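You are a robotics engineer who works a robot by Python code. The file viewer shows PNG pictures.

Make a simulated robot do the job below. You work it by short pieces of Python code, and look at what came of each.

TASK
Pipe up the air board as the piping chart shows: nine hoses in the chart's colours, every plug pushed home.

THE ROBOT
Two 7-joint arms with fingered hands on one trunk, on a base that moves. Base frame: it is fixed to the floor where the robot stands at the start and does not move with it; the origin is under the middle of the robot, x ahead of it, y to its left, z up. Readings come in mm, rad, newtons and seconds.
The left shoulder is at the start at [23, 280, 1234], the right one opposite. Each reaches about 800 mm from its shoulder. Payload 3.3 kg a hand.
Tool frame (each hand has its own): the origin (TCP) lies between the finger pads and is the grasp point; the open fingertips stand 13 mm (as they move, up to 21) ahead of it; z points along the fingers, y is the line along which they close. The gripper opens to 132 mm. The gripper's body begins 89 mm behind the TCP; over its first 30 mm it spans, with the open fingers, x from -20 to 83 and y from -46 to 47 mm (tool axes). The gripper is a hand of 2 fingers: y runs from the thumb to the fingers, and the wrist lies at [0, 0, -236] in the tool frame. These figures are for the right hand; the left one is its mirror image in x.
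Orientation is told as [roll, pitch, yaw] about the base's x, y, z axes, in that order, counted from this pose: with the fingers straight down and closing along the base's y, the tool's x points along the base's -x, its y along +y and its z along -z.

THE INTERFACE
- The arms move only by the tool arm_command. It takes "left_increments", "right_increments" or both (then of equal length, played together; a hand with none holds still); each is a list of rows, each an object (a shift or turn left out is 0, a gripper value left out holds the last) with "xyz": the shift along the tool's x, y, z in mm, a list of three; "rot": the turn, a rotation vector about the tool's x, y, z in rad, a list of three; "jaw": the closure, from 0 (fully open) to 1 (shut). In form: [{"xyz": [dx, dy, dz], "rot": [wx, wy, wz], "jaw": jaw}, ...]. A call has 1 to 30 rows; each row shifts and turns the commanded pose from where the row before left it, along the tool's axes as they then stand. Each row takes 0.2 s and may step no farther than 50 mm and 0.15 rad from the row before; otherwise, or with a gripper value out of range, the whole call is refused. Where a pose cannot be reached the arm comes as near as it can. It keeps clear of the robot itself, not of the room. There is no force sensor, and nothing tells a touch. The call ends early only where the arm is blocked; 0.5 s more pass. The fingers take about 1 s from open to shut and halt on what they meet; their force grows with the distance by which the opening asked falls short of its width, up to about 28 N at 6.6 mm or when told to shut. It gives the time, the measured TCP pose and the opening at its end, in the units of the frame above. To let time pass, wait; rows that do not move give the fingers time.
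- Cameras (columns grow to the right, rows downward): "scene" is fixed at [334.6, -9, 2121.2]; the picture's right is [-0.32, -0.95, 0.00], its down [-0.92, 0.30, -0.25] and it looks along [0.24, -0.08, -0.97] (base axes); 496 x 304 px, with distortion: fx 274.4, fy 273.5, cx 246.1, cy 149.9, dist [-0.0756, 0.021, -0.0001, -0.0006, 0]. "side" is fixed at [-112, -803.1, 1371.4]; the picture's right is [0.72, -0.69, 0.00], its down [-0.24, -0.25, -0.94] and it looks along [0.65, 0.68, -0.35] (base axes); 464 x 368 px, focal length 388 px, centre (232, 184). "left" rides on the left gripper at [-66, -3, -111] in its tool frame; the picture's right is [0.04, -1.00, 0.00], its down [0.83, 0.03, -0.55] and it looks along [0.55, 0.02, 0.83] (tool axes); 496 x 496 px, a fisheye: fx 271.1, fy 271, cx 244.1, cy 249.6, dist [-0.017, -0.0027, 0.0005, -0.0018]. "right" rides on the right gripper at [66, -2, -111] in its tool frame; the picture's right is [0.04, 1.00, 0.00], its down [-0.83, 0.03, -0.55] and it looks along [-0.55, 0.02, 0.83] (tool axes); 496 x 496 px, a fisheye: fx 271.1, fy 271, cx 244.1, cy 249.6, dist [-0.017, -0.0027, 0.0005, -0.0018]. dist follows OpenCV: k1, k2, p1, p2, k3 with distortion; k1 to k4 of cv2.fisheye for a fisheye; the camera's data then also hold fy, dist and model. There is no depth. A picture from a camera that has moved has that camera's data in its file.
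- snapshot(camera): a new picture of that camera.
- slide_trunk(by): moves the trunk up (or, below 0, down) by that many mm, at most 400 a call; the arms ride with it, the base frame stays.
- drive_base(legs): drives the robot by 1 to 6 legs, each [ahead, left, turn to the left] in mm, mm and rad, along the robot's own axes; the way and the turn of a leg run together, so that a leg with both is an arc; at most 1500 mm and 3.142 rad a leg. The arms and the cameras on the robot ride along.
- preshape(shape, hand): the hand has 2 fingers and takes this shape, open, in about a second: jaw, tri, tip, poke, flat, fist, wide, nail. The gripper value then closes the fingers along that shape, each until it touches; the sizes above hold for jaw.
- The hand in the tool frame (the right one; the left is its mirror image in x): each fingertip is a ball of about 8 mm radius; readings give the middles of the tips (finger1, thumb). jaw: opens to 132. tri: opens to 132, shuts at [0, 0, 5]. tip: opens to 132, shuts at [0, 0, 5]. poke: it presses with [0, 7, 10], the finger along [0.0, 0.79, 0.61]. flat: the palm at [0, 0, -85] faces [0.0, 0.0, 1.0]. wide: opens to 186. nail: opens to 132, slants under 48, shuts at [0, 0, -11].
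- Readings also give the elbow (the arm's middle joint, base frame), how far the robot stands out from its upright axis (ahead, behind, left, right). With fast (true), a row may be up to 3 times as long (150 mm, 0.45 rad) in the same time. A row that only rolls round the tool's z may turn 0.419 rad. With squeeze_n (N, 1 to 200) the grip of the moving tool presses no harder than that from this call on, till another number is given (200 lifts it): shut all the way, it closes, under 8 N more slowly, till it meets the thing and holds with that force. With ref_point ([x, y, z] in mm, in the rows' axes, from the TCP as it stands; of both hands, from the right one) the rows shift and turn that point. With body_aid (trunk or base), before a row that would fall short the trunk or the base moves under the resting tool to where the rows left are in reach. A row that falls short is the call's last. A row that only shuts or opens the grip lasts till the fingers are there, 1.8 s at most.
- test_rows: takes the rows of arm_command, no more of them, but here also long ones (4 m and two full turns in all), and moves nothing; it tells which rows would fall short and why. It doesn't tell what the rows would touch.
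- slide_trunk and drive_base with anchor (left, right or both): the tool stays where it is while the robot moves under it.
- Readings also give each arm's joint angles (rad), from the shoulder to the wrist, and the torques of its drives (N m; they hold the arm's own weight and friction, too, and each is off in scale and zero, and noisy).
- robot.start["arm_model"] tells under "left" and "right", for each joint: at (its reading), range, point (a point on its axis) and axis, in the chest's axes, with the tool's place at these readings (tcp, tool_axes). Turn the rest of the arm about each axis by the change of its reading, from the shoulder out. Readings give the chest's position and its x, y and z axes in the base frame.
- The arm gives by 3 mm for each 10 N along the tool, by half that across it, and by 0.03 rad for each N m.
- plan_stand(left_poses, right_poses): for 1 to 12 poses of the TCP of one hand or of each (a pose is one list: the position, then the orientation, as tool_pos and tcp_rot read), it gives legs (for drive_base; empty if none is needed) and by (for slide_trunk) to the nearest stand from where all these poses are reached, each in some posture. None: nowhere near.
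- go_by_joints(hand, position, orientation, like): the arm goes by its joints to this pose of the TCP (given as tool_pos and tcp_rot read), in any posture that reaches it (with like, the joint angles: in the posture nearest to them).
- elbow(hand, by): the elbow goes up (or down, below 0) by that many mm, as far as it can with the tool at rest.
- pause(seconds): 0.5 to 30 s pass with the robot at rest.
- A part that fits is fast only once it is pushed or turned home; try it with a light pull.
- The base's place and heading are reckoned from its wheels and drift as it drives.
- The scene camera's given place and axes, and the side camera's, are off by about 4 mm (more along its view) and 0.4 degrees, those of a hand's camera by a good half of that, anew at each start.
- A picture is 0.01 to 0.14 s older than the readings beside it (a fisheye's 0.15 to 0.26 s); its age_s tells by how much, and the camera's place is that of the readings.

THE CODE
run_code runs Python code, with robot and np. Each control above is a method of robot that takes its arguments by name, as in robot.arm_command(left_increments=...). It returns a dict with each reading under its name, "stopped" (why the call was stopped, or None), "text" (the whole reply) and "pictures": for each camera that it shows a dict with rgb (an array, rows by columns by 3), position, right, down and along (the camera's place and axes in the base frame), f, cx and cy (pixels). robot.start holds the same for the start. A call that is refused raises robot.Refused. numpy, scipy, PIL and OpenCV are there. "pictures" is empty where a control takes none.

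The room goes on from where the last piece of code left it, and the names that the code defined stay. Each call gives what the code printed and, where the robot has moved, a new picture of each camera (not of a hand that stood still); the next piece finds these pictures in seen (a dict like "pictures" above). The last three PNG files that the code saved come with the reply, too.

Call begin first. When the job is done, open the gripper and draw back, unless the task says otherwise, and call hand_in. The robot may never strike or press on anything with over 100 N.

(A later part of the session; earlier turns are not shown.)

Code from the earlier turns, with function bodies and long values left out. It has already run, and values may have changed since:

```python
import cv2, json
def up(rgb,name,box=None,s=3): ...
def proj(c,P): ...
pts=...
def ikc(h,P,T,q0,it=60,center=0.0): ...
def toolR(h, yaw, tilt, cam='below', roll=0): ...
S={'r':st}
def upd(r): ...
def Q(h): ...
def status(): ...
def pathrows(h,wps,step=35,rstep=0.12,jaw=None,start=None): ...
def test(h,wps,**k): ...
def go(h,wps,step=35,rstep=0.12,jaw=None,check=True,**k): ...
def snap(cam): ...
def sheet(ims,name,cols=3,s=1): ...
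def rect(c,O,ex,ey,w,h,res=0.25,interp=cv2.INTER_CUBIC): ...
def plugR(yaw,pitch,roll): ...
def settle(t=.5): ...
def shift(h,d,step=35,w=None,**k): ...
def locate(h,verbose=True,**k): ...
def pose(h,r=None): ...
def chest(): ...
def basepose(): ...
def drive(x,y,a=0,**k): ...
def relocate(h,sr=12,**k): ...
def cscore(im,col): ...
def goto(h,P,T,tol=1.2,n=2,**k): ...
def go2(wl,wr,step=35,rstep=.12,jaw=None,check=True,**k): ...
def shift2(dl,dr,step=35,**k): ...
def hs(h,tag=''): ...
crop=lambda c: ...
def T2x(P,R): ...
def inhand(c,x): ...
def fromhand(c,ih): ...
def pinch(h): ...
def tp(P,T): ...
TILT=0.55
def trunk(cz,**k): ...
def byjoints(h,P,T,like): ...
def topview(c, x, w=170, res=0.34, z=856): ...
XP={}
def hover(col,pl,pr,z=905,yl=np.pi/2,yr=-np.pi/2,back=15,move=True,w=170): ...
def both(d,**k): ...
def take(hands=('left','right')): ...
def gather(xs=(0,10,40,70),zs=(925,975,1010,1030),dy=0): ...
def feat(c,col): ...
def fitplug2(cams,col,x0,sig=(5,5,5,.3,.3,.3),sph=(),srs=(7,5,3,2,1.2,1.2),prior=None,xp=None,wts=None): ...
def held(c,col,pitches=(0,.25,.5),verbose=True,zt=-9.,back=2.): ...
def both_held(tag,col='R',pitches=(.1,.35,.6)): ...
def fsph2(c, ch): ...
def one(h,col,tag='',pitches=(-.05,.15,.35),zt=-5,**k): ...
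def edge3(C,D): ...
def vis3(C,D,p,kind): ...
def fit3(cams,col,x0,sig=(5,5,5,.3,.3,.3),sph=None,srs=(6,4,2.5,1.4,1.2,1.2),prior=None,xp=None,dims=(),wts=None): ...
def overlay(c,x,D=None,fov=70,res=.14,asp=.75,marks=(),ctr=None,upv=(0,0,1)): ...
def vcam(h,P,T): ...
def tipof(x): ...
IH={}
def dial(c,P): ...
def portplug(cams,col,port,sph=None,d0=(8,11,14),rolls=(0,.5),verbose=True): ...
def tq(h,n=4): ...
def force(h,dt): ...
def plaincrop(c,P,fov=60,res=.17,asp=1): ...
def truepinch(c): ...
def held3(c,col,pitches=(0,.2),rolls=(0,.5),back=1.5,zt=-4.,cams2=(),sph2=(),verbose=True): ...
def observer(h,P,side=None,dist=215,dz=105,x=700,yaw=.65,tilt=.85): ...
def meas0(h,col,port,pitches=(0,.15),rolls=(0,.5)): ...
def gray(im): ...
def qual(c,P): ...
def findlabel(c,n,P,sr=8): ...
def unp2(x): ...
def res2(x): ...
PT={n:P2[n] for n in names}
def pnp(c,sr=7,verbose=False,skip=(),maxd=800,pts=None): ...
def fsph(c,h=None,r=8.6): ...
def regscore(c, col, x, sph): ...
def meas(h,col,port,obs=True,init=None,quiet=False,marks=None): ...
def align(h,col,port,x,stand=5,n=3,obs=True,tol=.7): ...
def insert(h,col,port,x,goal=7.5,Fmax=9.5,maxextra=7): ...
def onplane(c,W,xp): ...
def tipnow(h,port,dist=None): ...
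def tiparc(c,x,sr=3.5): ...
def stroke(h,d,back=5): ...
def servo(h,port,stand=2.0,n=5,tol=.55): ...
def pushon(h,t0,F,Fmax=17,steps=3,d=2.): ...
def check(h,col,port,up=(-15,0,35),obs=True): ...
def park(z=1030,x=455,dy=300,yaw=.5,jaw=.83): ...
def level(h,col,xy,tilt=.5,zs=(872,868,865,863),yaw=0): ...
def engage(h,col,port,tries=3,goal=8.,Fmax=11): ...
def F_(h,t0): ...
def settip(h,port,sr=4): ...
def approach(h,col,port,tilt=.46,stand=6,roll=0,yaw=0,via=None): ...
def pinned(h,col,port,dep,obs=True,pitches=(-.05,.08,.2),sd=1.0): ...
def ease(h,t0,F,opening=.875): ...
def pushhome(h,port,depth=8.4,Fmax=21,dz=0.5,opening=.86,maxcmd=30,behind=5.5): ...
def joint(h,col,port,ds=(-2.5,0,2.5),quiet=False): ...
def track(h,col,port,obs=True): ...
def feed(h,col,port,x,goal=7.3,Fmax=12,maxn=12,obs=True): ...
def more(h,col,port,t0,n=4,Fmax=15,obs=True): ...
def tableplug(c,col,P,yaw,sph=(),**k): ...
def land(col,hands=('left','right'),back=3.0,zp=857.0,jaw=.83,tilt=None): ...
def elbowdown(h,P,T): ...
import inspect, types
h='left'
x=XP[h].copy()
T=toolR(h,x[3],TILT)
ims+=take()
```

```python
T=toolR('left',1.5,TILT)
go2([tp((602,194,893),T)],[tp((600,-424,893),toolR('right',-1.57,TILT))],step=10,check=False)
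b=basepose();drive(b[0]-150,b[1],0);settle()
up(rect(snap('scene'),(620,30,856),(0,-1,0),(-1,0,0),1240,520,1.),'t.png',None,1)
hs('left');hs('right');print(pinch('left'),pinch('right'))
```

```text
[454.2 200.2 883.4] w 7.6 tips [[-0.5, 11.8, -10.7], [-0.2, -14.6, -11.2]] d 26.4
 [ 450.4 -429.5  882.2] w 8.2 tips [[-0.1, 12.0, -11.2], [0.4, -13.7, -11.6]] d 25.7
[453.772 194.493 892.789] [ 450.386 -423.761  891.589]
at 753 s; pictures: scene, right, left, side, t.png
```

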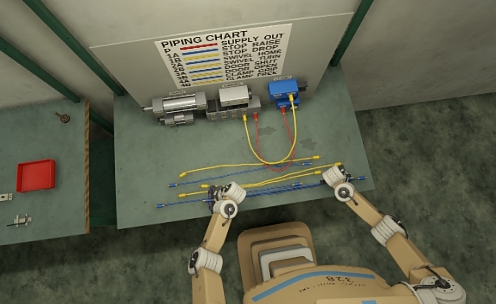

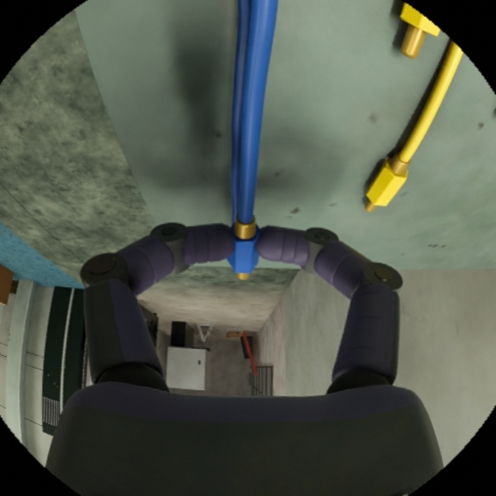

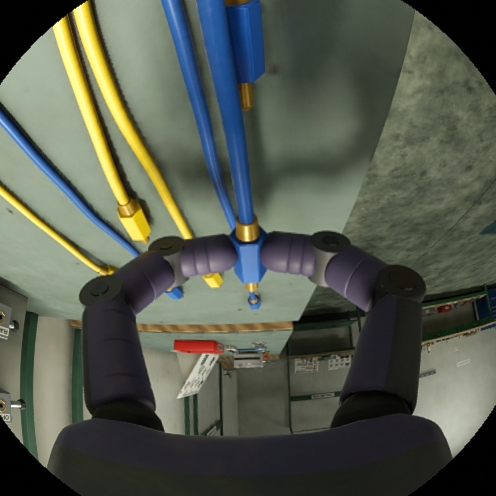

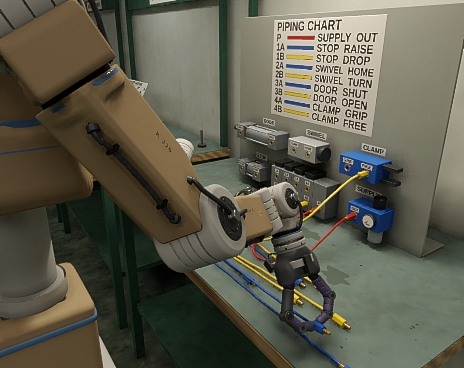

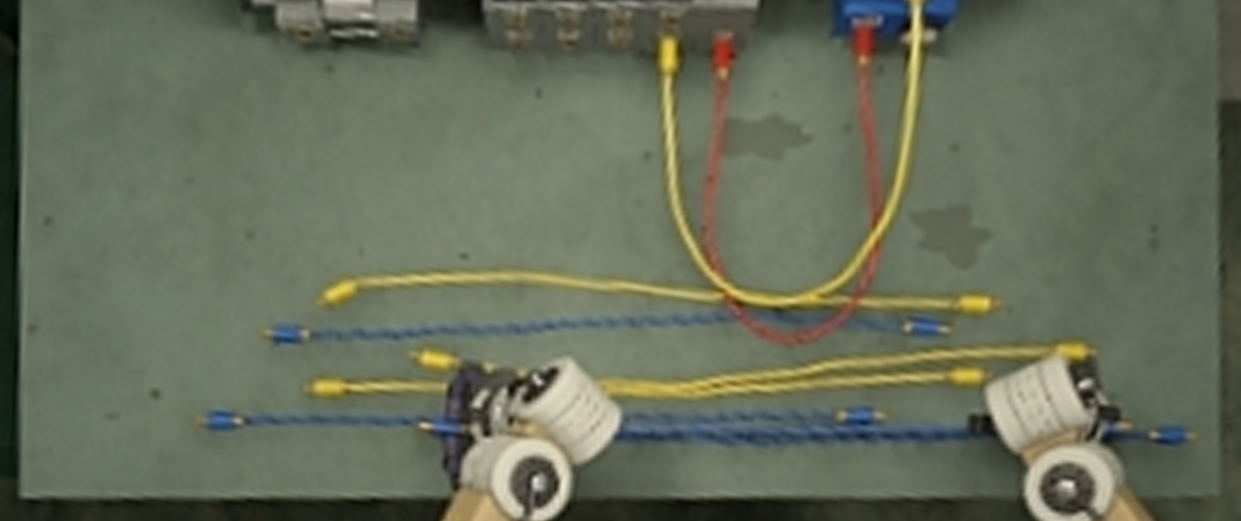

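```python
shift2([0,0,50],[0,0,50],20)
gather(xs=(0,5,25,45),zs=(975,1015,1040,1050));trunk(1340,anchor='both')
drive(195,-185,0);c=relocate('left');status()
ims=[]
for h in('left','right'):
    c=locate(h,verbose=False);x=held3(c,'B',(0.1,.3,.5),(0,.5),zt=-5);ims.append(overlay(c,x,fov=60,res=.15,asp=1))
sheet(ims,'a.png',2)
```

```text
Traceback (most recent call last):
  File "code108", line 3, in <module>
    drive(195,-185,0);c=relocate('left');status()
                        ~~~~~~~~^^^^^^^^
  File "code20", line 18, in relocate
    c=locate(h,sr=sr,**k)
  File "code17", line 7, in locate
    settle();c=snap(h);cc,x,ob=pnp(c,verbose=verbose,**k)
                               ~~~^^^^^^^^^^^^^^^^^^^^^^^
  File "code64", line 9, in pnp
    uv=proj(cc,LP[n])
               ~~^^^
KeyError: 'up'
at 763 s; pictures: scene, right, left, side
```

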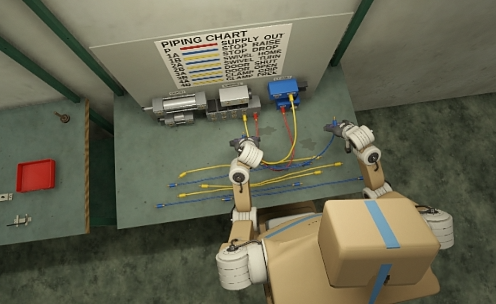

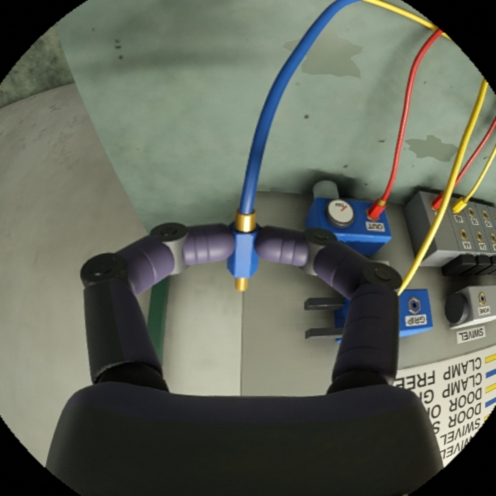

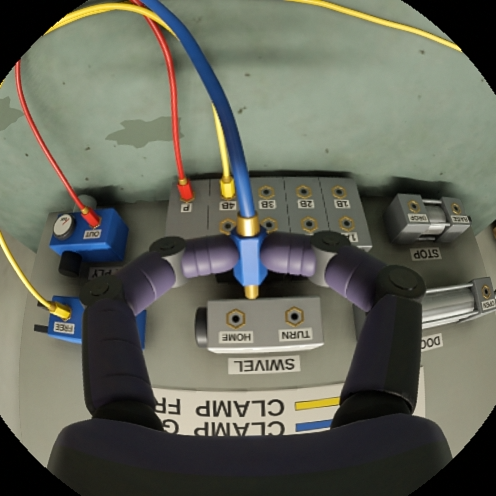

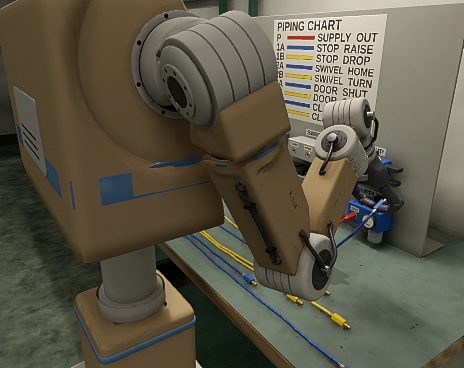

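```python
names=list(PT)
c=relocate('left');status()
ims=[]
for h in('left','right'):
    c=locate(h,verbose=False);x=held3(c,'B',(0.1,.3,.5),(0,.5),zt=-5);ims.append(overlay(c,x,fov=60,res=.15,asp=1))
sheet(ims,'a.png',2)
```

```text
pnp ['LTURN', 'TURN', 'LRAISE', 'LDROP', 'LFREE', 'LOUT', 'LP', 'L4B', 'LHOME', 'HOME', '2A', 'L1B', '1B', 'L2B', '2B', 'L3B', '3B', '1A'] dp [ 3.2  -2.67  0.58] dr [ 0.9 -4.7  3.1] rms 0.06
t 763.3 base [ 196.409 -190.42     0.013] chest [ 204.071 -187.236 1339.5  ] out [473.0, 304.0, 339.0, 338.0]
left [ 662.9    4.  1038.6] z [ 0.522  0.005 -0.853] y [ 0.01 -1.   -0.  ] w 7.5 q [ 0.34 -0.15 -0.08  2.   -0.63 -1.85 -0.92] el [ 338.   48. 1080.]
right [ 666.8 -374.7 1040.3] z [ 0.524  0.002 -0.851] y [-0.005  1.    -0.001] w 8.1 q [ 0.35  0.03 -0.3   2.04 -0.16 -1.84 -1.11] el [ 343. -467. 1076.]
left pinch [ 657.1    4.  1048. ] plug [ 665.4     6.05 1046.25    0.02    0.52   -0.11] inhand [ 5.9 -2.  -4.7] good 31 alt [(31, 0.53), (26, 0.54), (21, 0.78)] w 7.5
right pinch [ 661.  -374.7 1049.7] plug [ 663.98 -372.33 1045.79    0.08    0.03   -0.73] inhand [ 0.3  2.3 -5. ] good 23 alt [(11, 0.11), (9, 0.43), (9, 0.45)] w 8.1
at 764 s; pictures: scene, side, a.png
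```

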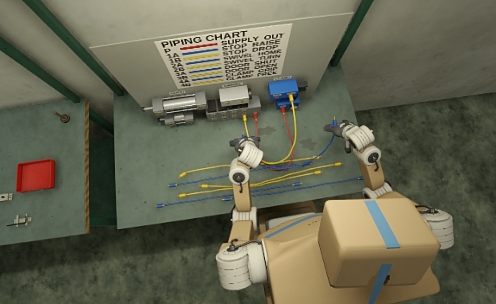

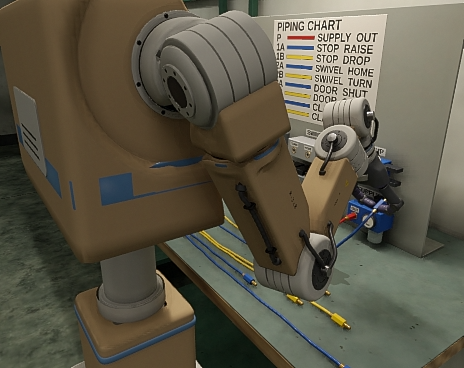

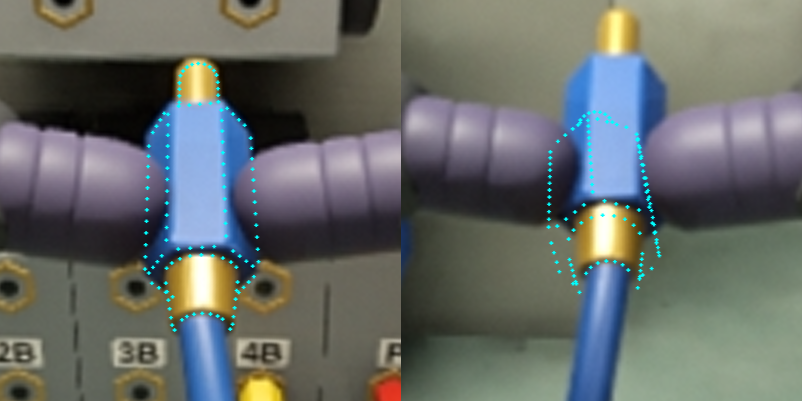

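```python
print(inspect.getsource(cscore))
def hull(col,cams,box,step=4,thr=.35):
    g=np.stack(np.meshgrid(*[np.arange(a,b,step) for a,b in box],indexing='ij'),-1).reshape(-1,3).astype(float);ok=np.ones(len(g),bool)
    for c in cams:
        m=cv2.dilate((cscore(c['rgb'],col)>thr).astype(np.uint8),np.ones((3,3)));uv=np.round(proj(c,g[ok])).astype(int);H,W=m.shape
        i=(uv[:,0]>=0)&(uv[:,0]<W)&(uv[:,1]>=0)&(uv[:,1]<H);v=np.zeros(len(uv),bool);v[i]=m[uv[i,1],uv[i,0]]>0;ok[np.where(ok)[0][~v]]=False
    return g[ok]
cl=locate('left',verbose=False);cs=snap('scene');cr=locate('right',verbose=False)
pts=hull('Y',[cl,cs],[(560,800),(-260,-120),(855,1070)],3)
for x0 in range(560,800,20):
    p=pts[(pts[:,0]>=x0)&(pts[:,0]<x0+20)]
    if len(p): print(x0,len(p),np.percentile(p,[10,50,90],axis=0)[:,1:].round().tolist())
```

```text
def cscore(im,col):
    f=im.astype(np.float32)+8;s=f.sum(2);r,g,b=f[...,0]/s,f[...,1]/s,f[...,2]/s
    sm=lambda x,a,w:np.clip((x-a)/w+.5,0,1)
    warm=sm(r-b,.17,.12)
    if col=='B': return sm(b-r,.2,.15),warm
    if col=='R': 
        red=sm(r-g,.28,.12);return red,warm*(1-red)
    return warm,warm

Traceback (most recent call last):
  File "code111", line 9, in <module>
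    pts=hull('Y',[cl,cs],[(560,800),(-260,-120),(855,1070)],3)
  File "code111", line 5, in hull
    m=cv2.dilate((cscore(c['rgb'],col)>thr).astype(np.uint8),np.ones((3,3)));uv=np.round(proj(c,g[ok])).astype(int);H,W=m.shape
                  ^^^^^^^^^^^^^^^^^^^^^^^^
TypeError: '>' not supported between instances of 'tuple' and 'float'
at 765 s; pictures: scene, side
```

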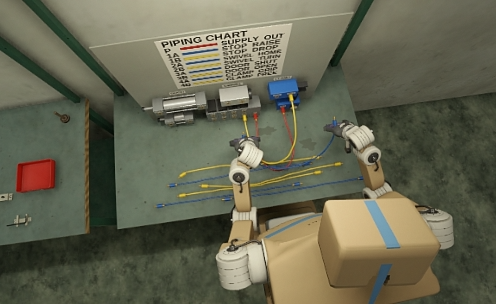

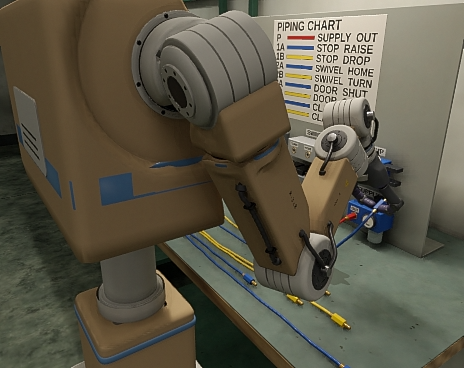

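```python
def cmask(im,col):
    f=im.astype(np.float32)+8;s=f.sum(2);r,g,b=f[...,0]/s,f[...,1]/s,f[...,2]/s
    return {'B':b-r>.2,'R':r-g>.25,'Y':(r-b>.2)&(r-g<.13)}[col]
def hull(col,cams,box,step=4):
    g=np.stack(np.meshgrid(*[np.arange(a,b,step) for a,b in box],indexing='ij'),-1).reshape(-1,3).astype(float);ok=np.ones(len(g),bool)
    for c in cams:
        m=cv2.dilate(cmask(c['rgb'],col).astype(np.uint8),np.ones((3,3)));uv=np.round(proj(c,g[ok])).astype(int);H,W=m.shape
        i=(uv[:,0]>=0)&(uv[:,0]<W)&(uv[:,1]>=0)&(uv[:,1]<H);v=np.zeros(len(uv),bool);v[i]=m[uv[i,1],uv[i,0]]>0;ok[np.where(ok)[0][~v]]=False
    return g[ok]
for col,cams in(('Y',[cr,cs]),('R',[cr,cs])):
    pts=hull(col,cams,[(560,800),(-260,-120),(855,1070)],3);print(col)
    for x0 in range(560,800,20):
        p=pts[(pts[:,0]>=x0)&(pts[:,0]<x0+20)]
        if len(p): print(x0,len(p),np.percentile(p,[10,50,90],axis=0)[:,1:].round().tolist())
```

```text
Y
560 140 [[-212.0, 855.0], [-203.0, 864.0], [-188.0, 879.0]]
580 210 [[-200.0, 858.0], [-188.0, 927.0], [-173.0, 945.0]]
600 134 [[-209.0, 945.0], [-200.0, 954.0], [-191.0, 966.0]]
620 178 [[-212.0, 954.0], [-203.0, 966.0], [-197.0, 993.0]]
640 156 [[-215.0, 969.0], [-209.0, 984.0], [-203.0, 1008.0]]
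660 88 [[-218.0, 984.0], [-212.0, 993.0], [-209.0, 1008.0]]
740 136 [[-221.0, 999.0], [-212.0, 1026.0], [-182.0, 1038.0]]
760 133 [[-218.0, 993.0], [-182.0, 1005.0], [-173.0, 1038.0]]
780 73 [[-206.0, 918.0], [-200.0, 924.0], [-194.0, 930.0]]
R
780 39 [[-209.0, 924.0], [-206.0, 930.0], [-200.0, 939.0]]
at 765 s; pictures: none, as the robot has not moved
```

```python
wo=tp((685,-185,1065),toolR('right',.85,.8));wl=tp((745,-5,1105),toolR('left',0,.55))
print(proj(vcam('right',*wo),np.array([760,-5,1110.])))
go2([(pose('left')[0]+[20,0,30],None),wl],[tp((670,-300,1085),toolR('right',.4,.7)),wo],step=25,rstep=.08)
c=locate('left',verbose=False);x=held3(c,'B',(.4,.55),(0,),zt=-7)
x,ims=joint('left','B','HOME',ds=(-4,-2,0,2,4));sheet(ims,'a.png',2);status()
```

```text
[292.064 315.036]
Traceback (most recent call last):
  File "code113", line 3, in <module>
    go2([(pose('left')[0]+[20,0,30],None),wl],[tp((670,-300,1085),toolR('right',.4,.7)),wo],step=25,rstep=.08)
    ~~~^^^^^^^^^^^^^^^^^^^^^^^^^^^^^^^^^^^^^^^^^^^^^^^^^^^^^^^^^^^^^^^^^^^^^^^^^^^^^^^^^^^^^^^^^^^^^^^^^^^^^^^
  File "code22", line 17, in go2
    if 'every row is in reach' not in t['text']: raise RuntimeError('test: '+t['text'])
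                                                 ^^^^^^^^^^^^^^^^^^^^^^^^^^^^^^^^^^^^^^
RuntimeError: test: right hand would fall short: row 9, 10, 11, 12 (row 9: the arm would meet the robot's body; short by 10.0 mm and 0.035 rad; another posture of the arm reaches the last pose; with body_aid the robot looks for a place from which the rows are in reach)
left fingertips at the last pose, as now bent (base frame): [[729.0, -144.0, 1105.0], [733.0, -119.0, 1106.0]]
right fingertips at the last pose, as now bent (base frame): [[632.0, -291.0, 1066.0], [646.0, -310.0, 1067.0]]
at 765 s; pictures: scene, side
```

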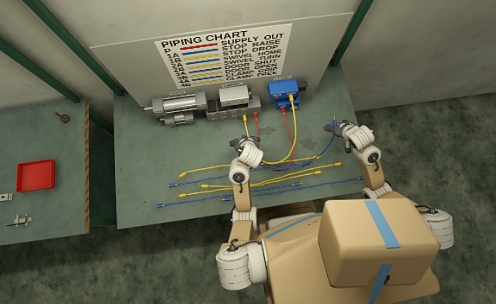

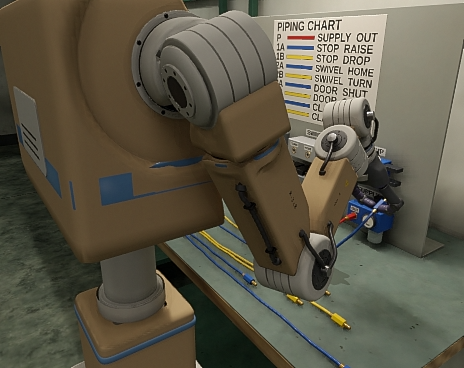

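```python
for (xo,yo,xl) in((705,-245,760),(710,-270,760),(715,-300,760)):
    wo=tp((xo,yo,1072),toolR('right',.85,.8));wl=tp((xl,yo+180,1115),toolR('left',0,.55))
    print(proj(vcam('right',*wo),np.array([xl+15,yo+180,1120.])))
    try:
        go2([(pose('left')[0]+[30,0,30],None),wl],[tp((685,-330,1085),toolR('right',.4,.7)),wo],step=25,rstep=.08);break
    except RuntimeError as e: print(e)
c=locate('left',verbose=False);x=held3(c,'B',(.4,.55),(0,),zt=-7)
x,ims=joint('left','B','HOME',ds=(-4,-2,0,2,4));sheet(ims,'a.png',2);status()
```

```text
[295.793 317.782]
test: right hand would fall short: row 9, 10, 11, 12 (row 9: the arm would meet the robot's body; short by 8.0 mm and 0.035 rad; another posture of the arm reaches the last pose; with body_aid the robot looks for a place from which the rows are in reach)
left fingertips at the last pose, as now bent (base frame): [[733.0, -205.0, 1115.0], [737.0, -181.0, 1116.0]]
right fingertips at the last pose, as now bent (base frame): [[641.0, -354.0, 1073.0], [656.0, -373.0, 1074.0]]
[299.647 317.941]
test: right hand would fall short: row 10, 11, 12 (row 10: the arm would meet the robot's body; short by 11.0 mm and 0.07 rad; another posture of the arm reaches the last pose; with body_aid the robot looks for a place from which the rows are in reach)
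left fingertips at the last pose, as now bent (base frame): [[728.0, -230.0, 1115.0], [732.0, -205.0, 1116.0]]
right fingertips at the last pose, as now bent (base frame): [[642.0, -379.0, 1073.0], [656.0, -398.0, 1074.0]]
[303.56  318.093]
test: right hand would fall short: row 10, 11, 12 (row 10: the arm would meet the robot's body; short by 8.0 mm and 0.07 rad; another posture of the arm reaches the last pose; with body_aid the robot looks for a place from which the rows are in reach)
left fingertips at the last pose, as now bent (base frame): [[723.0, -260.0, 1115.0], [727.0, -235.0, 1116.0]]
right fingertips at the last pose, as now bent (base frame): [[641.0, -410.0, 1073.0], [656.0, -429.0, 1074.0]]
left pinch [ 657.1    4.  1048. ] plug [ 661.94    5.34 1046.84   -0.02    0.41    0.4 ] inhand [ 3.2 -1.4 -7. ] good 26 alt [(17, 0.77)] w 7.5
left tip-port [-137.5   15.9   13.8] yaw 0.02 pitch 0.51 roll 0.69 inhand [ 3.9 -2.1 -8.3] good 35 [68, 0] alt [(34, [1.1, -0.1, -0.4]), (32, [1.3, -0.3, -0.7])] marks 17 4
t 766.9 base [ 196.507 -190.402    0.013] chest [ 204.071 -187.236 1339.5  ] out [473.0, 304.0, 339.0, 338.0]
left [ 662.9    4.  1038.6] z [ 0.522  0.005 -0.853] y [ 0.01 -1.   -0.  ] w 7.5 q [ 0.34 -0.15 -0.08  2.   -0.63 -1.85 -0.92] el [ 338.   48. 1080.]
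right [ 666.8 -374.7 1040.3] z [ 0.524  0.002 -0.851] y [-0.005  1.    -0.001] w 8.1 q [ 0.35  0.03 -0.3   2.04 -0.16 -1.84 -1.11] el [ 343. -467. 1076.]
at 767 s; pictures: scene, side, a.png
```

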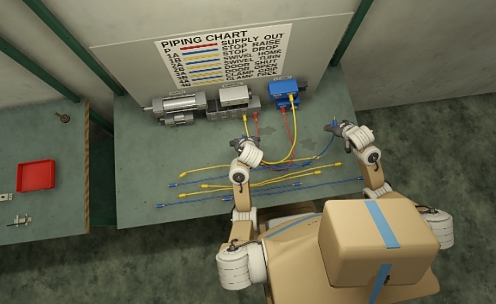

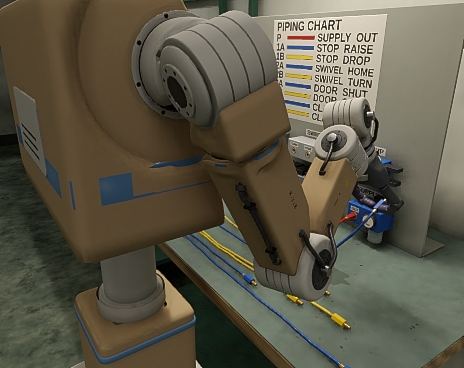

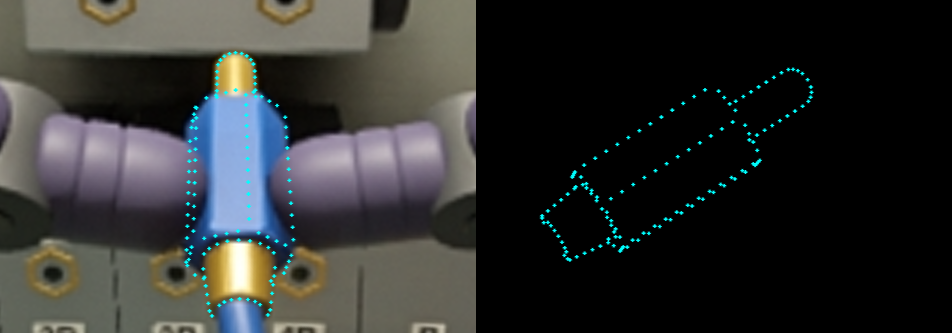

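```python
for (yo,z,yaw,tilt) in((-245,1072,1.1,.8),(-245,1072,.85,.65),(-245,1072,.85,.95),(-245,1072,1.2,.95),(-245,1040,.85,.8),(-200,1060,1.2,.8),(-200,1060,1.2,1.0)):
    wo=tp((705,yo,z),toolR('right',yaw,tilt))
    t=test('right',[tp((685,-330,1085),toolR('right',.4,.7)),wo],step=25,rstep=.08)
    print((yo,z,yaw,tilt),proj(vcam('right',*wo),np.array([775,yo+180,z+45.])).round(),t['text'][:160].replace('\n',' '))
```

```text
(-245, 1072, 1.1, 0.8) [254. 314.] right hand would fall short: row 10, 11, 12, 13, 14, 15 (row 10: the arm would meet the robot's body; short by 5.0 mm and 0.035 rad; another posture of the arm 
(-245, 1072, 0.85, 0.65) [297. 339.] right hand would fall short: row 11, 12 (row 11: the arm would meet the robot's body; short by 15.0 mm and 0.07 rad; another posture of the arm reaches the last
(-245, 1072, 0.85, 0.95) [295. 291.] right hand would fall short: row 9, 10, 11, 12, 13 (row 9: the arm would meet the robot's body; short by 6.0 mm and 0.035 rad; another posture of the arm reache
(-245, 1072, 1.2, 0.95) [238. 289.] right hand would fall short: row 10, 11, 12, 13, 14, 15, 16, 17 (row 10: the arm would meet the robot's body; short by 8.0 mm and 0.07 rad; another posture of t
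(-245, 1040, 0.85, 0.8) [296. 315.] right hand would fall short: row 9, 10, 11, 12 (row 9: the arm would meet the robot's body; short by 17.0 mm and 0.07 rad; another posture of the arm reaches th
(-200, 1060, 1.2, 0.8) [237. 314.] right hand would fall short: row 10, 11, 12, 13, 14, 15, 16, 17 (row 10: the arm would meet the robot's body; short by 6.0 mm and 0.035 rad; another posture of 
(-200, 1060, 1.2, 1.0) [238. 281.] right hand would fall short: row 9, 10, 11, 12, 13, 14, 15, 16, 17 (row 9: the arm would meet the robot's body; short by 6.0 mm and 0.035 rad; another posture o
at 767 s; pictures: scene, side
```

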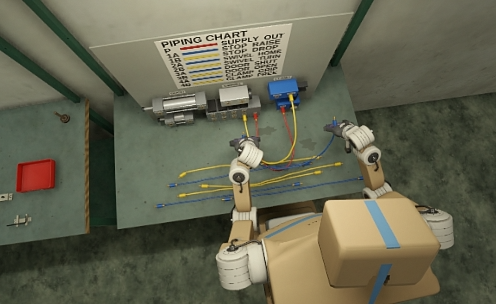

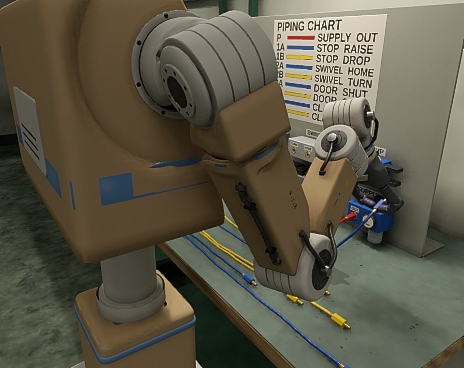

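```python
upd(robot.elbow(hand='right',by=50));status()
for (yo,z,yaw,tilt) in((-245,1072,.85,.8),(-200,1065,.85,.8)):
    wo=tp((705,yo,z),toolR('right',yaw,tilt))
    t=test('right',[tp((685,-330,1085),toolR('right',.4,.7)),wo],step=25,rstep=.08)
    print((yo,z,yaw,tilt),t['text'][:200].replace('\n',' '))
```

```text
t 768.4 base [ 196.507 -190.402    0.013] chest [ 204.321 -187.496 1339.3  ] out [473.0, 304.0, 339.0, 427.0]
left [ 662.9    3.9 1038.7] z [ 0.522  0.005 -0.853] y [ 0.01 -1.   -0.  ] w 7.5 q [ 0.34 -0.15 -0.08  2.   -0.63 -1.85 -0.92] el [ 338.   48. 1080.]
right [ 667.2 -375.9 1040.2] z [ 0.525  0.002 -0.851] y [-0.005  1.    -0.001] w 8.1 q [ 0.64  0.35 -0.95  2.    0.97 -1.9  -1.54] el [ 398. -546. 1122.]
(-245, 1072, 0.85, 0.8) right hand would fall short: row 9, 11, 12 (row 9: the arm would meet the robot's body; short by 15.0 mm and 0.07 rad; another posture of the arm reaches the last pose; with body_aid the robot looks f
(-200, 1065, 0.85, 0.8) right hand would fall short: row 8, 9, 10, 11, 12 (row 8: the arm would meet the robot's body; short by 4.0 mm and 0.017 rad; another posture of the arm reaches the last pose; with body_aid the robot
at 768 s; pictures: scene, side
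```

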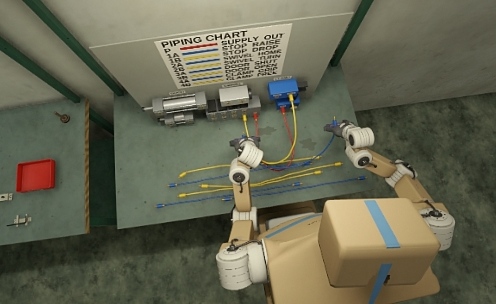

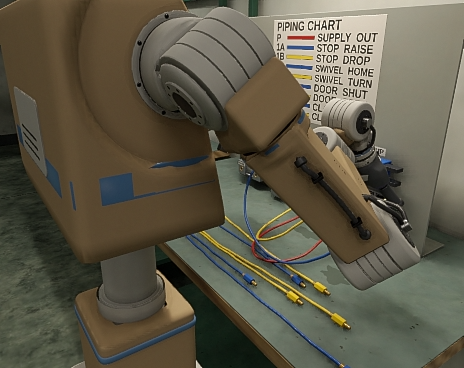

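```python
upd(robot.elbow(hand='right',by=-45))
def tt(h,wps,**k):
    t=test(h,wps,**k)['text'];return 'ok' if 'every row is in reach' in t else t[:150].replace('\n',' ')
for P,yaw,tilt in(((661,-375,1050),1.2,.55),((661,-375,1050),1.2,.9),((705,-245,1072),0,.55),((705,-245,1072),.3,.8),((705,-245,1072),.85,1.25),((740,-245,1072),.85,.8),((705,-245,1000),.85,.8),((705,-245,1130),.85,.9)):
    wo=tp(P,toolR('right',yaw,tilt));cp,cR=chest();q,e,m,pts=ikc('right',cR.T@(wo[0]-cp),cR.T@wo[1],Q('right'),it=40,center=.2)
    print(P,yaw,tilt,len(pathrows('right',[wo],25,.08)),tt('right',[wo],step=25,rstep=.08),q.round(2))
print([j['range'] for j in robot.start['arm_model']['right']['joints']] if 'joints' in robot.start['arm_model']['right'] else robot.start['arm_model']['right'])
```

```text
(661, -375, 1050) 1.2 0.55 15 right hand would fall short: row 12, 13, 14, 15 (row 12: the arm would meet the robot's body; short by 1.0 mm and 0.087 rad; another posture of the ar [ 0.61 -0.37  0.45  1.74  0.01 -2.01 -3.  ]
(661, -375, 1050) 1.2 0.9 16 right hand would fall short: row 9, 10, 11, 12, 13, 14, 15, 16 (row 9: the arm would meet the robot's body; short by 0.0 mm and 0.052 rad; another pos [ 1.1  -0.4   1.61  1.76 -0.76 -2.01 -3.  ]
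(705, -245, 1072) 0 0.55 6 ok [ 0.71 -0.09 -0.72  1.59  0.14 -1.78 -0.97]
(705, -245, 1072) 0.3 0.8 6 ok [ 0.48  0.   -0.62  1.83  0.03 -1.47 -1.21]
(705, -245, 1072) 0.85 1.25 14 right hand would fall short: row 6, 7, 8, 9, 10, 11, 12, 13, 14 (row 6: the arm would meet the robot's body; short by 11.0 mm and 0.07 rad; another po [ 1.49 -0.4   2.57  1.76 -1.47 -1.8  -2.77]
(740, -245, 1072) 0.85 0.8 11 right hand would fall short: row 7, 8, 9, 10, 11 (row 7: the arm would meet the robot's body; short by 13.0 mm and 0.087 rad; another posture of the a [ 0.59 -0.4   0.4   1.6  -0.37 -1.58 -2.27]
(705, -245, 1000) 0.85 0.8 11 right hand would fall short: row 5, 6, 7, 8, 9, 10, 11 (row 5: the arm would meet the robot's body; short by 6.0 mm and 0.035 rad; another posture of  [ 0.43 -0.35  0.31  1.5  -1.05 -1.28 -1.57]
(705, -245, 1130) 0.85 0.9 12 right hand would fall short: row 10, 11, 12 (row 10: the arm would meet the robot's body; short by 14.0 mm and 0.07 rad; another posture of the arm re [ 0.55 -0.4  -0.03  1.82  0.83 -1.74 -3.  ]
{'at': [2.88398, 0.11345, -1.91881, 1.61356, -1.46119, 1.2713, 1.32191], 'range': [[-1.15192, 2.96706], [-0.40143, 2.56563], [-2.56563, 2.56563], [0.03491, 2.51327], [-1.46608, 1.46608], [-2.00713, 2.00713], [-3.00197, 3.00197]], 'point': [[17.3, -214.0, 0.9], [17.3, -280.0, 1.0], [39.2, -289.9, 84.9], [100.5, -286.5, 281.4], [176.5, -102.8, 303.7], [242.5, -119.4, 284.2], [243.6, -119.4, 229.2]], 'axis': [[0.0, -1.0, 0.0002], [0.9675, 0.0, -0.2527], [0.2511, -0.113, 0.9613], [-0.8998, 0.3389, 0.2748], [0.2661, -0.073, 0.9612], [0.2454, 0.9694, 0.0057], [0.0207, 0.0006, -0.9998]], 'slides': [False, False, False, False, False, False, False], 'tcp': [247.4, -119.3, 47.9], 'tool_axes': [[-0.9998, -0.0009, -0.0207], [-0.0009, 1.0, 0.0006], [0.0207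, 0.0006, -0.9998]]}
at 770 s; pictures: scene, side
```

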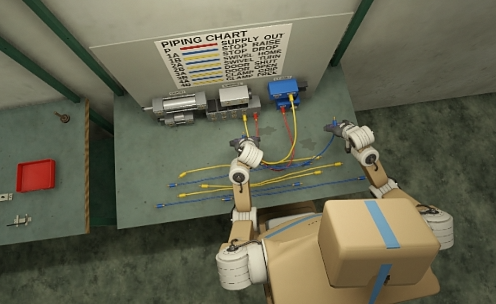

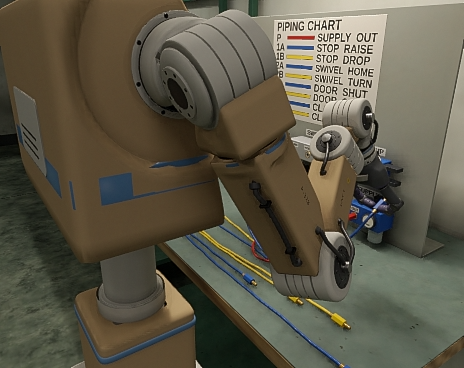

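```python
wo=tp((705,-165,1078),toolR('right',.5,.8));wl=tp((780,-60,1120),toolR('left',-.5,.55))
print(proj(vcam('right',*wo),np.array([793,-67,1127.])))
go2([(pose('left')[0]+[40,0,40],None),wl],[tp((685,-300,1085),toolR('right',.25,.7)),wo],step=25,rstep=.08)
c=locate('left',verbose=False);x=held3(c,'B',(.4,.55),(0,),zt=-7)
x,ims=joint('left','B','HOME',ds=(-4,-2,0,2,4));sheet(ims,'a.png',2);status()
```

```text
[285.487 323.011]
left pinch [ 780.3  -58.7 1121.2] plug [ 784.98  -59.8  1119.6    -0.51    0.63   -0.36] inhand [ 3.4 -2.3 -7.2] good 27 alt [(27, 0.65)] w 7.4
left tip-port [-18.2 -61.6  87.4] yaw -0.51 pitch 0.55 roll -0.30 inhand [ 3.9 -2.2 -8.6] good 85 [75, 44] alt [(81, [-0.0, 0.0, 0.0]), (81, [-0.2, 0.1, 0.1])] marks 14 7
t 775.5 base [ 196.507 -190.402    0.013] chest [ 206.169 -188.185 1339.2  ] out [611.0, 304.0, 344.0, 340.0]
left [ 785.2  -61.5 1111.8] z [ 0.462 -0.252 -0.85 ] y [-0.482 -0.876 -0.002] w 7.4 q [ 0.85 -0.26 -0.12  1.38  0.39 -1.72 -2.2 ] el [ 444.   17. 1178.]
right [ 711.4 -160.1 1072.9] z [ 0.627  0.341 -0.7  ] y [-0.479  0.878 -0.001] w 8.1 q [ 0.55 -0.16 -0.56  1.67 -0.36 -1.41 -1.05] el [ 383. -404. 1112.]
at 776 s; pictures: scene, right, left, side, a.png
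```

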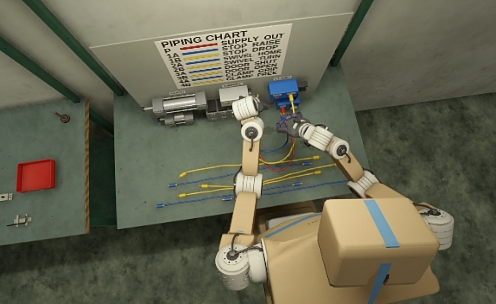

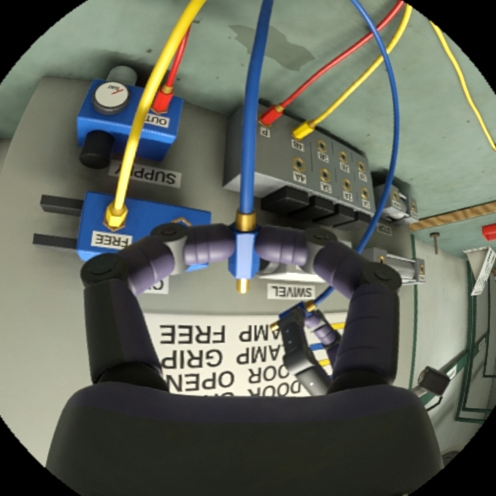

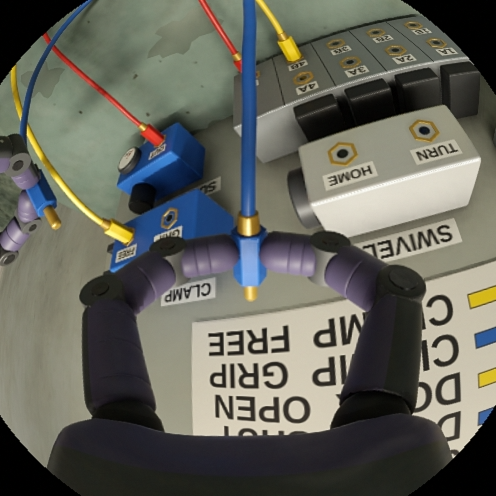

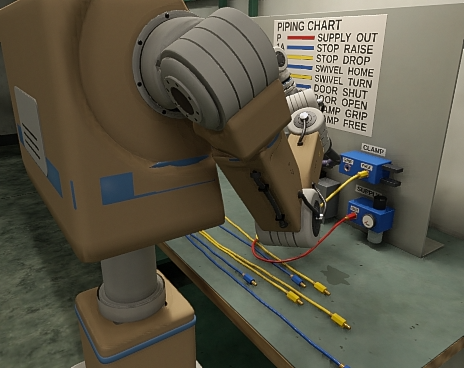

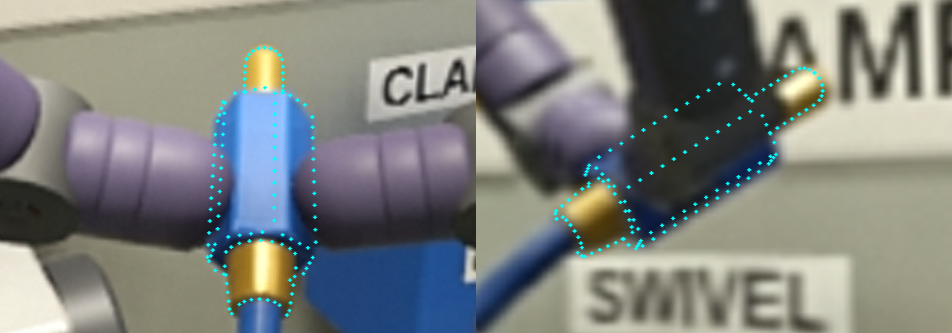

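```python
def joint2(h,col,port,ds=(-2.5,0,2.5),dps=(0,-.06),rad=12.5,roll=None,wt=2.2):
    o='left' if h=='right' else 'right';c=locate(h,verbose=False,skip=(port,));co=locate(o,verbose=False,skip=(port,));so=fsph(c)+fsph(co)
    x0=fromhand(c,IH[h]);v=x0[:3]-c['position'];v/=np.linalg.norm(v);res=[]
    if roll is not None: x0[5]=roll
    for d in ds:
        for dp in dps:
            x,inf=fit3([c,co],col,x0+np.r_[v*d,0,dp,0],sig=(4,4,4,.1,.12,.1),sph=[fsph(c),so+[(x0[:3]+v*d,rad)]],srs=(4,2.5,1.4,1.2),wts=[1,wt]);res.append((inf['good'],x,inf))
    res.sort(key=lambda a:-a[0]);g,x,inf=res[0];IH[h]=inhand(c,x);t=tipof(x)
    print(h,'tip-port',(t-PT[port]).round(1),'yaw %.2f pitch %.2f roll %.2f'%tuple(x[3:6]),'inhand',IH[h][0].round(1),'good %.0f'%g,inf['n'],'alt',[(round(a[0]),(tipof(a[1])-t).round(1).tolist()) for a in res[1:3]],'marks',c['nob'],co['nob'])
    return x,[overlay(k,x,fov=66,res=.13,asp=.75,marks=[PT[port]],ctr=x[:3]+[4,0,0]) for k in(c,co)]
x,ims=joint2('left','B','HOME',roll=-.1);x,im2=joint2('left','B','HOME');sheet(ims+im2,'a.png',2)
```

```text
left tip-port [-18.2 -61.7  87.2] yaw -0.51 pitch 0.54 roll -0.08 inhand [ 3.8 -2.1 -8.5] good 106 [85, 47] alt [(104, [0.1, -0.1, -0.1]), (96, [0.2, -0.2, -0.3])] marks 14 7
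left tip-port [-17.9 -61.9  86.8] yaw -0.51 pitch 0.53 roll -0.08 inhand [ 3.8 -2.1 -8.3] good 104 [86, 42] alt [(98, [-0.2, 0.1, 0.5]), (94, [-0.3, 0.2, 0.6])] marks 14 7
at 778 s; pictures: scene, side, a.png
```

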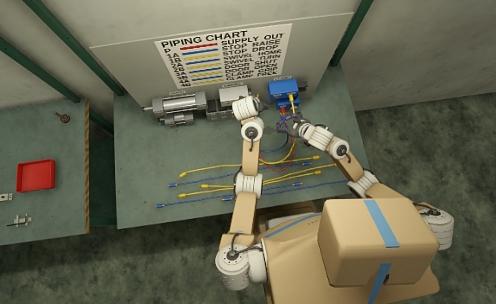

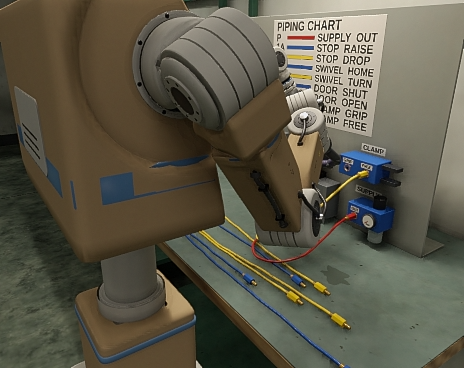

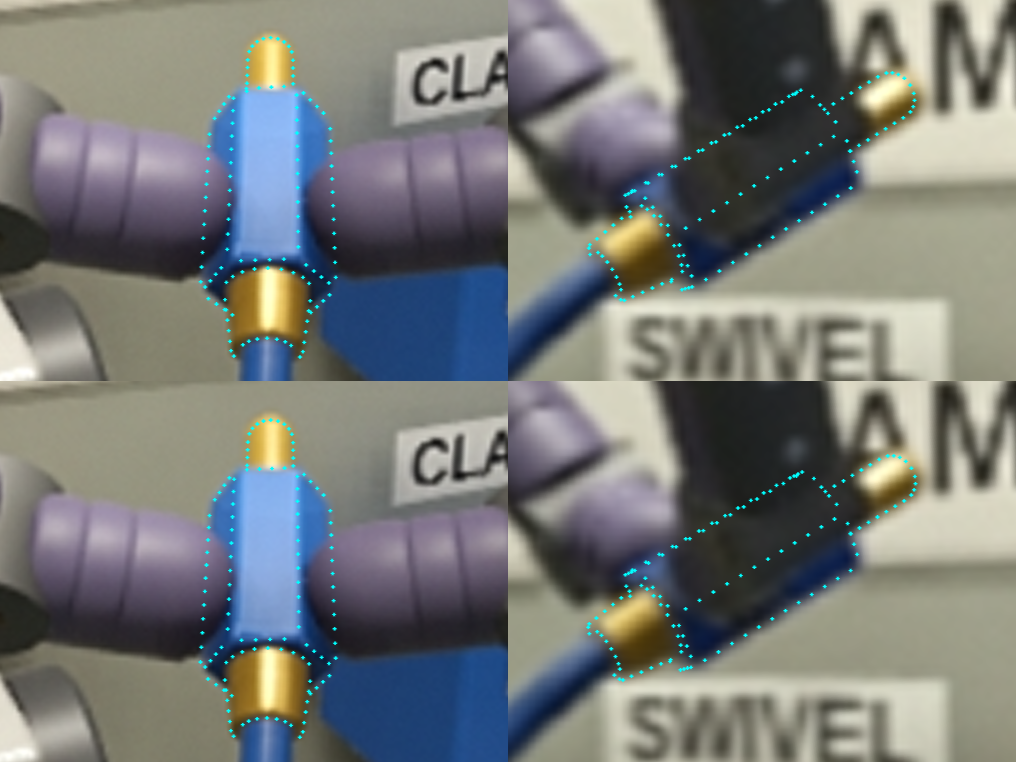

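```python
def tippose(h,port,stand,tilt,yaw=0,roll=0):
    T=toolR(h,yaw,tilt,roll=roll);P,Rp=IH[h];return (PT[port]-[stand,0,0]-T@(P+Rp[:,0]*27.2),T)
wo=tp((705,-195,1062),toolR('right',.5,.8))
go2([tp((740,-15,1090),toolR('left',0,.55))],[wo],step=25,rstep=.08)
go('left',[tp((745,-17,990),toolR('left',0,.42)),tippose('left','4A',22,.23)],step=15,rstep=.05)
x,cams,g=track('left','B','4A',obs=False);print(tipof(x)-PT['4A'],x[3:6],g,IH['left'][0]);status()
co=locate('right',verbose=False)
sheet([overlay(k,x,fov=76,res=.16,asp=.7,marks=[PT['4A']],ctr=x[:3]+[12,0,0]) for k in(cams[0],co)],'a.png',2)
```

```text
[-21.554  -2.465   0.1  ] [-0.01   0.266 -0.13 ] 48.293645350159544 [ 5.471 -2.654 -6.321]
t 782.7 base [ 196.507 -190.402    0.013] chest [ 206.204 -188.382 1338.9  ] out [584.0, 304.0, 343.0, 337.0]
left [771.8 -22.4 924.8] z [ 0.231 -0.007 -0.973] y [-0.005 -1.     0.006] w 6.6 q [ 0.88 -0.23 -0.16  0.7   0.38 -1.35 -1.69] el [ 450.   25. 1179.]
right [ 711.8 -191.6 1053.2] z [ 0.634  0.348 -0.691] y [-0.481  0.877  0.   ] w 8.1 q [ 0.48 -0.1  -0.47  1.72 -0.48 -1.35 -1.02] el [ 373. -423. 1096.]
at 783 s; pictures: scene, right, left, side, a.png
```

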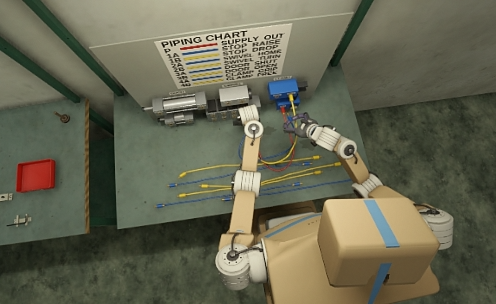

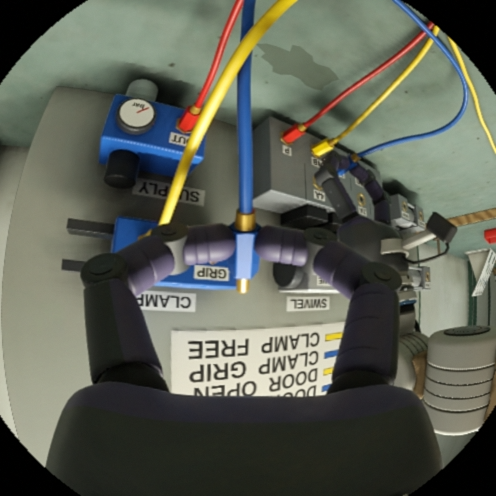

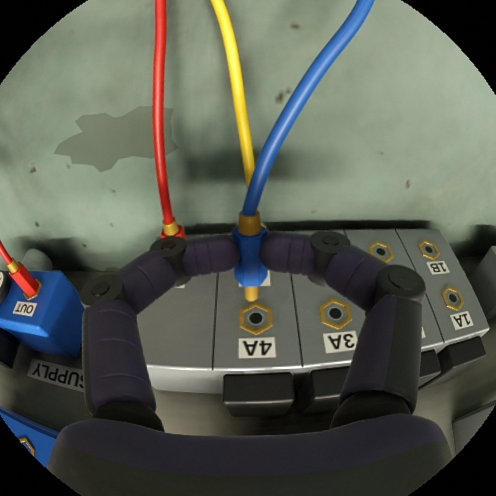

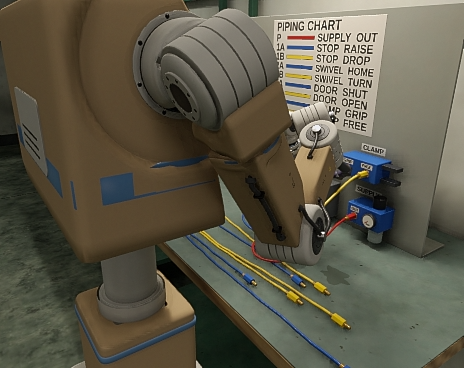

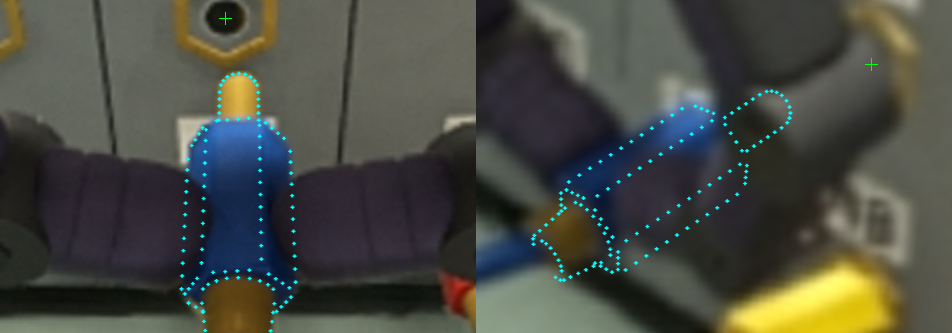

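```python
ZF={'left':-8.2,'right':-8.2}
def toz_(c,x,zf):
    R,p=c['tR2'],c['tp2'];C=R.T@(c['position']-p);P=R.T@(x[:3]-p);s=(zf-C[2])/(P[2]-C[2]);return np.r_[p+R@(C+s*(P-C)),x[3:6]]
def track(h,col,port,obs=True):
    o='left' if h=='right' else 'right';c=locate(h,verbose=False,skip=(port,));cams=[c];sph=[fsph(c)]
    x0=fromhand(c,IH[h])
    if not obs: x0=toz_(c,x0,ZF[h])
    if obs: co=locate(o,verbose=False,skip=(port,));cams.append(co);sph.append(fsph(c)+fsph(co)+[(x0[:3],12.5)])
    res=[];dep=tipof(x0)[0]-PT[port][0]
    blk=[(PT[port]+[5.5,0,0],7.5)] if dep>-1 else []
    def pri(x):
        z=(c['tR2'].T@(x[:3]-c['tp2']))[2]
        o_=[(z-IH[h][0][2])/.7] if obs else [(z-ZF[h])/.25]*40
        if dep>3.5: o_+=list(((tipof(x)-plugR(*x[3:6])[:,0]*dep*.6)-PT[port])[1:]/.3)
        return np.array(o_)
    for dp in(0,.06,-.05):
        x,inf=fit3(cams,col,x0+np.r_[0,0,0,0,dp,0],sig=(3,3,3,.1,.12,.1),sph=[s+blk for s in sph],srs=(3,1.4,1.2),wts=[1,2],prior=pri);res.append((inf['good'],x))
    g,x=max(res,key=lambda a:a[0]);IH[h]=inhand(c,x)
    if obs: ZF[h]=IH[h][0][2]
    return x,cams,g
def view(h,port,x,cams=None,both=True):
    o='left' if h=='right' else 'right';cams=list(cams or [locate(h,verbose=False,skip=(port,))])
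    if both and len(cams)<2: cams.append(locate(o,verbose=False,skip=(port,)))
    return [overlay(k,x,fov=76,res=.16,asp=.7,marks=[PT[port]],ctr=x[:3]+[10,0,0]) for k in cams]
def rep(h,port,x,g=0): print(h,'tip',(tipof(x)-PT[port]).round(1),'ypr',x[3:6].round(2),'ih',IH[h][0].round(1),'g %.0f'%g,'w',S['r'][h+'_gripper_width'])
trunk(1300,anchor='both');status()
x,cams,g=track('left','B','4A',obs=False);rep('left','4A',x,g);ims=view('left','4A',x,cams)
shift('left',-(tipof(x)-PT['4A'])-[7,0,0],4)
x,cams,g=track('left','B','4A',obs=False);rep('left','4A',x,g);ims+=view('left','4A',x,cams);sheet(ims,'a.png',2)
```

```text
t 784.2 base [ 196.507 -190.402    0.013] chest [ 205.114 -187.965 1327.   ] out [584.0, 304.0, 343.0, 339.0]
left [772.3 -22.9 925.3] z [ 0.231 -0.006 -0.973] y [-0.003 -1.     0.006] w 6.7 q [ 0.88 -0.24 -0.17  0.74  0.46 -1.39 -1.76] el [ 452.   20. 1170.]
right [ 712.2 -191.5 1053.6] z [ 0.632  0.349 -0.692] y [-0.483  0.876  0.001] w 8.1 q [ 0.48 -0.14 -0.43  1.74 -0.5  -1.39 -1.05] el [ 370. -413. 1087.]
left tip [-22.9  -2.4   1.7] ypr [-0.01  0.24 -0.21] ih [ 4.1 -2.6 -8.2] g 39 w 6.7
left tip [-6.3  1.2 -0. ] ypr [-0.    0.25 -0.01] ih [ 4.1 -2.5 -8.2] g 34 w 6.7
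at 789 s; pictures: scene, left, side, a.png
```

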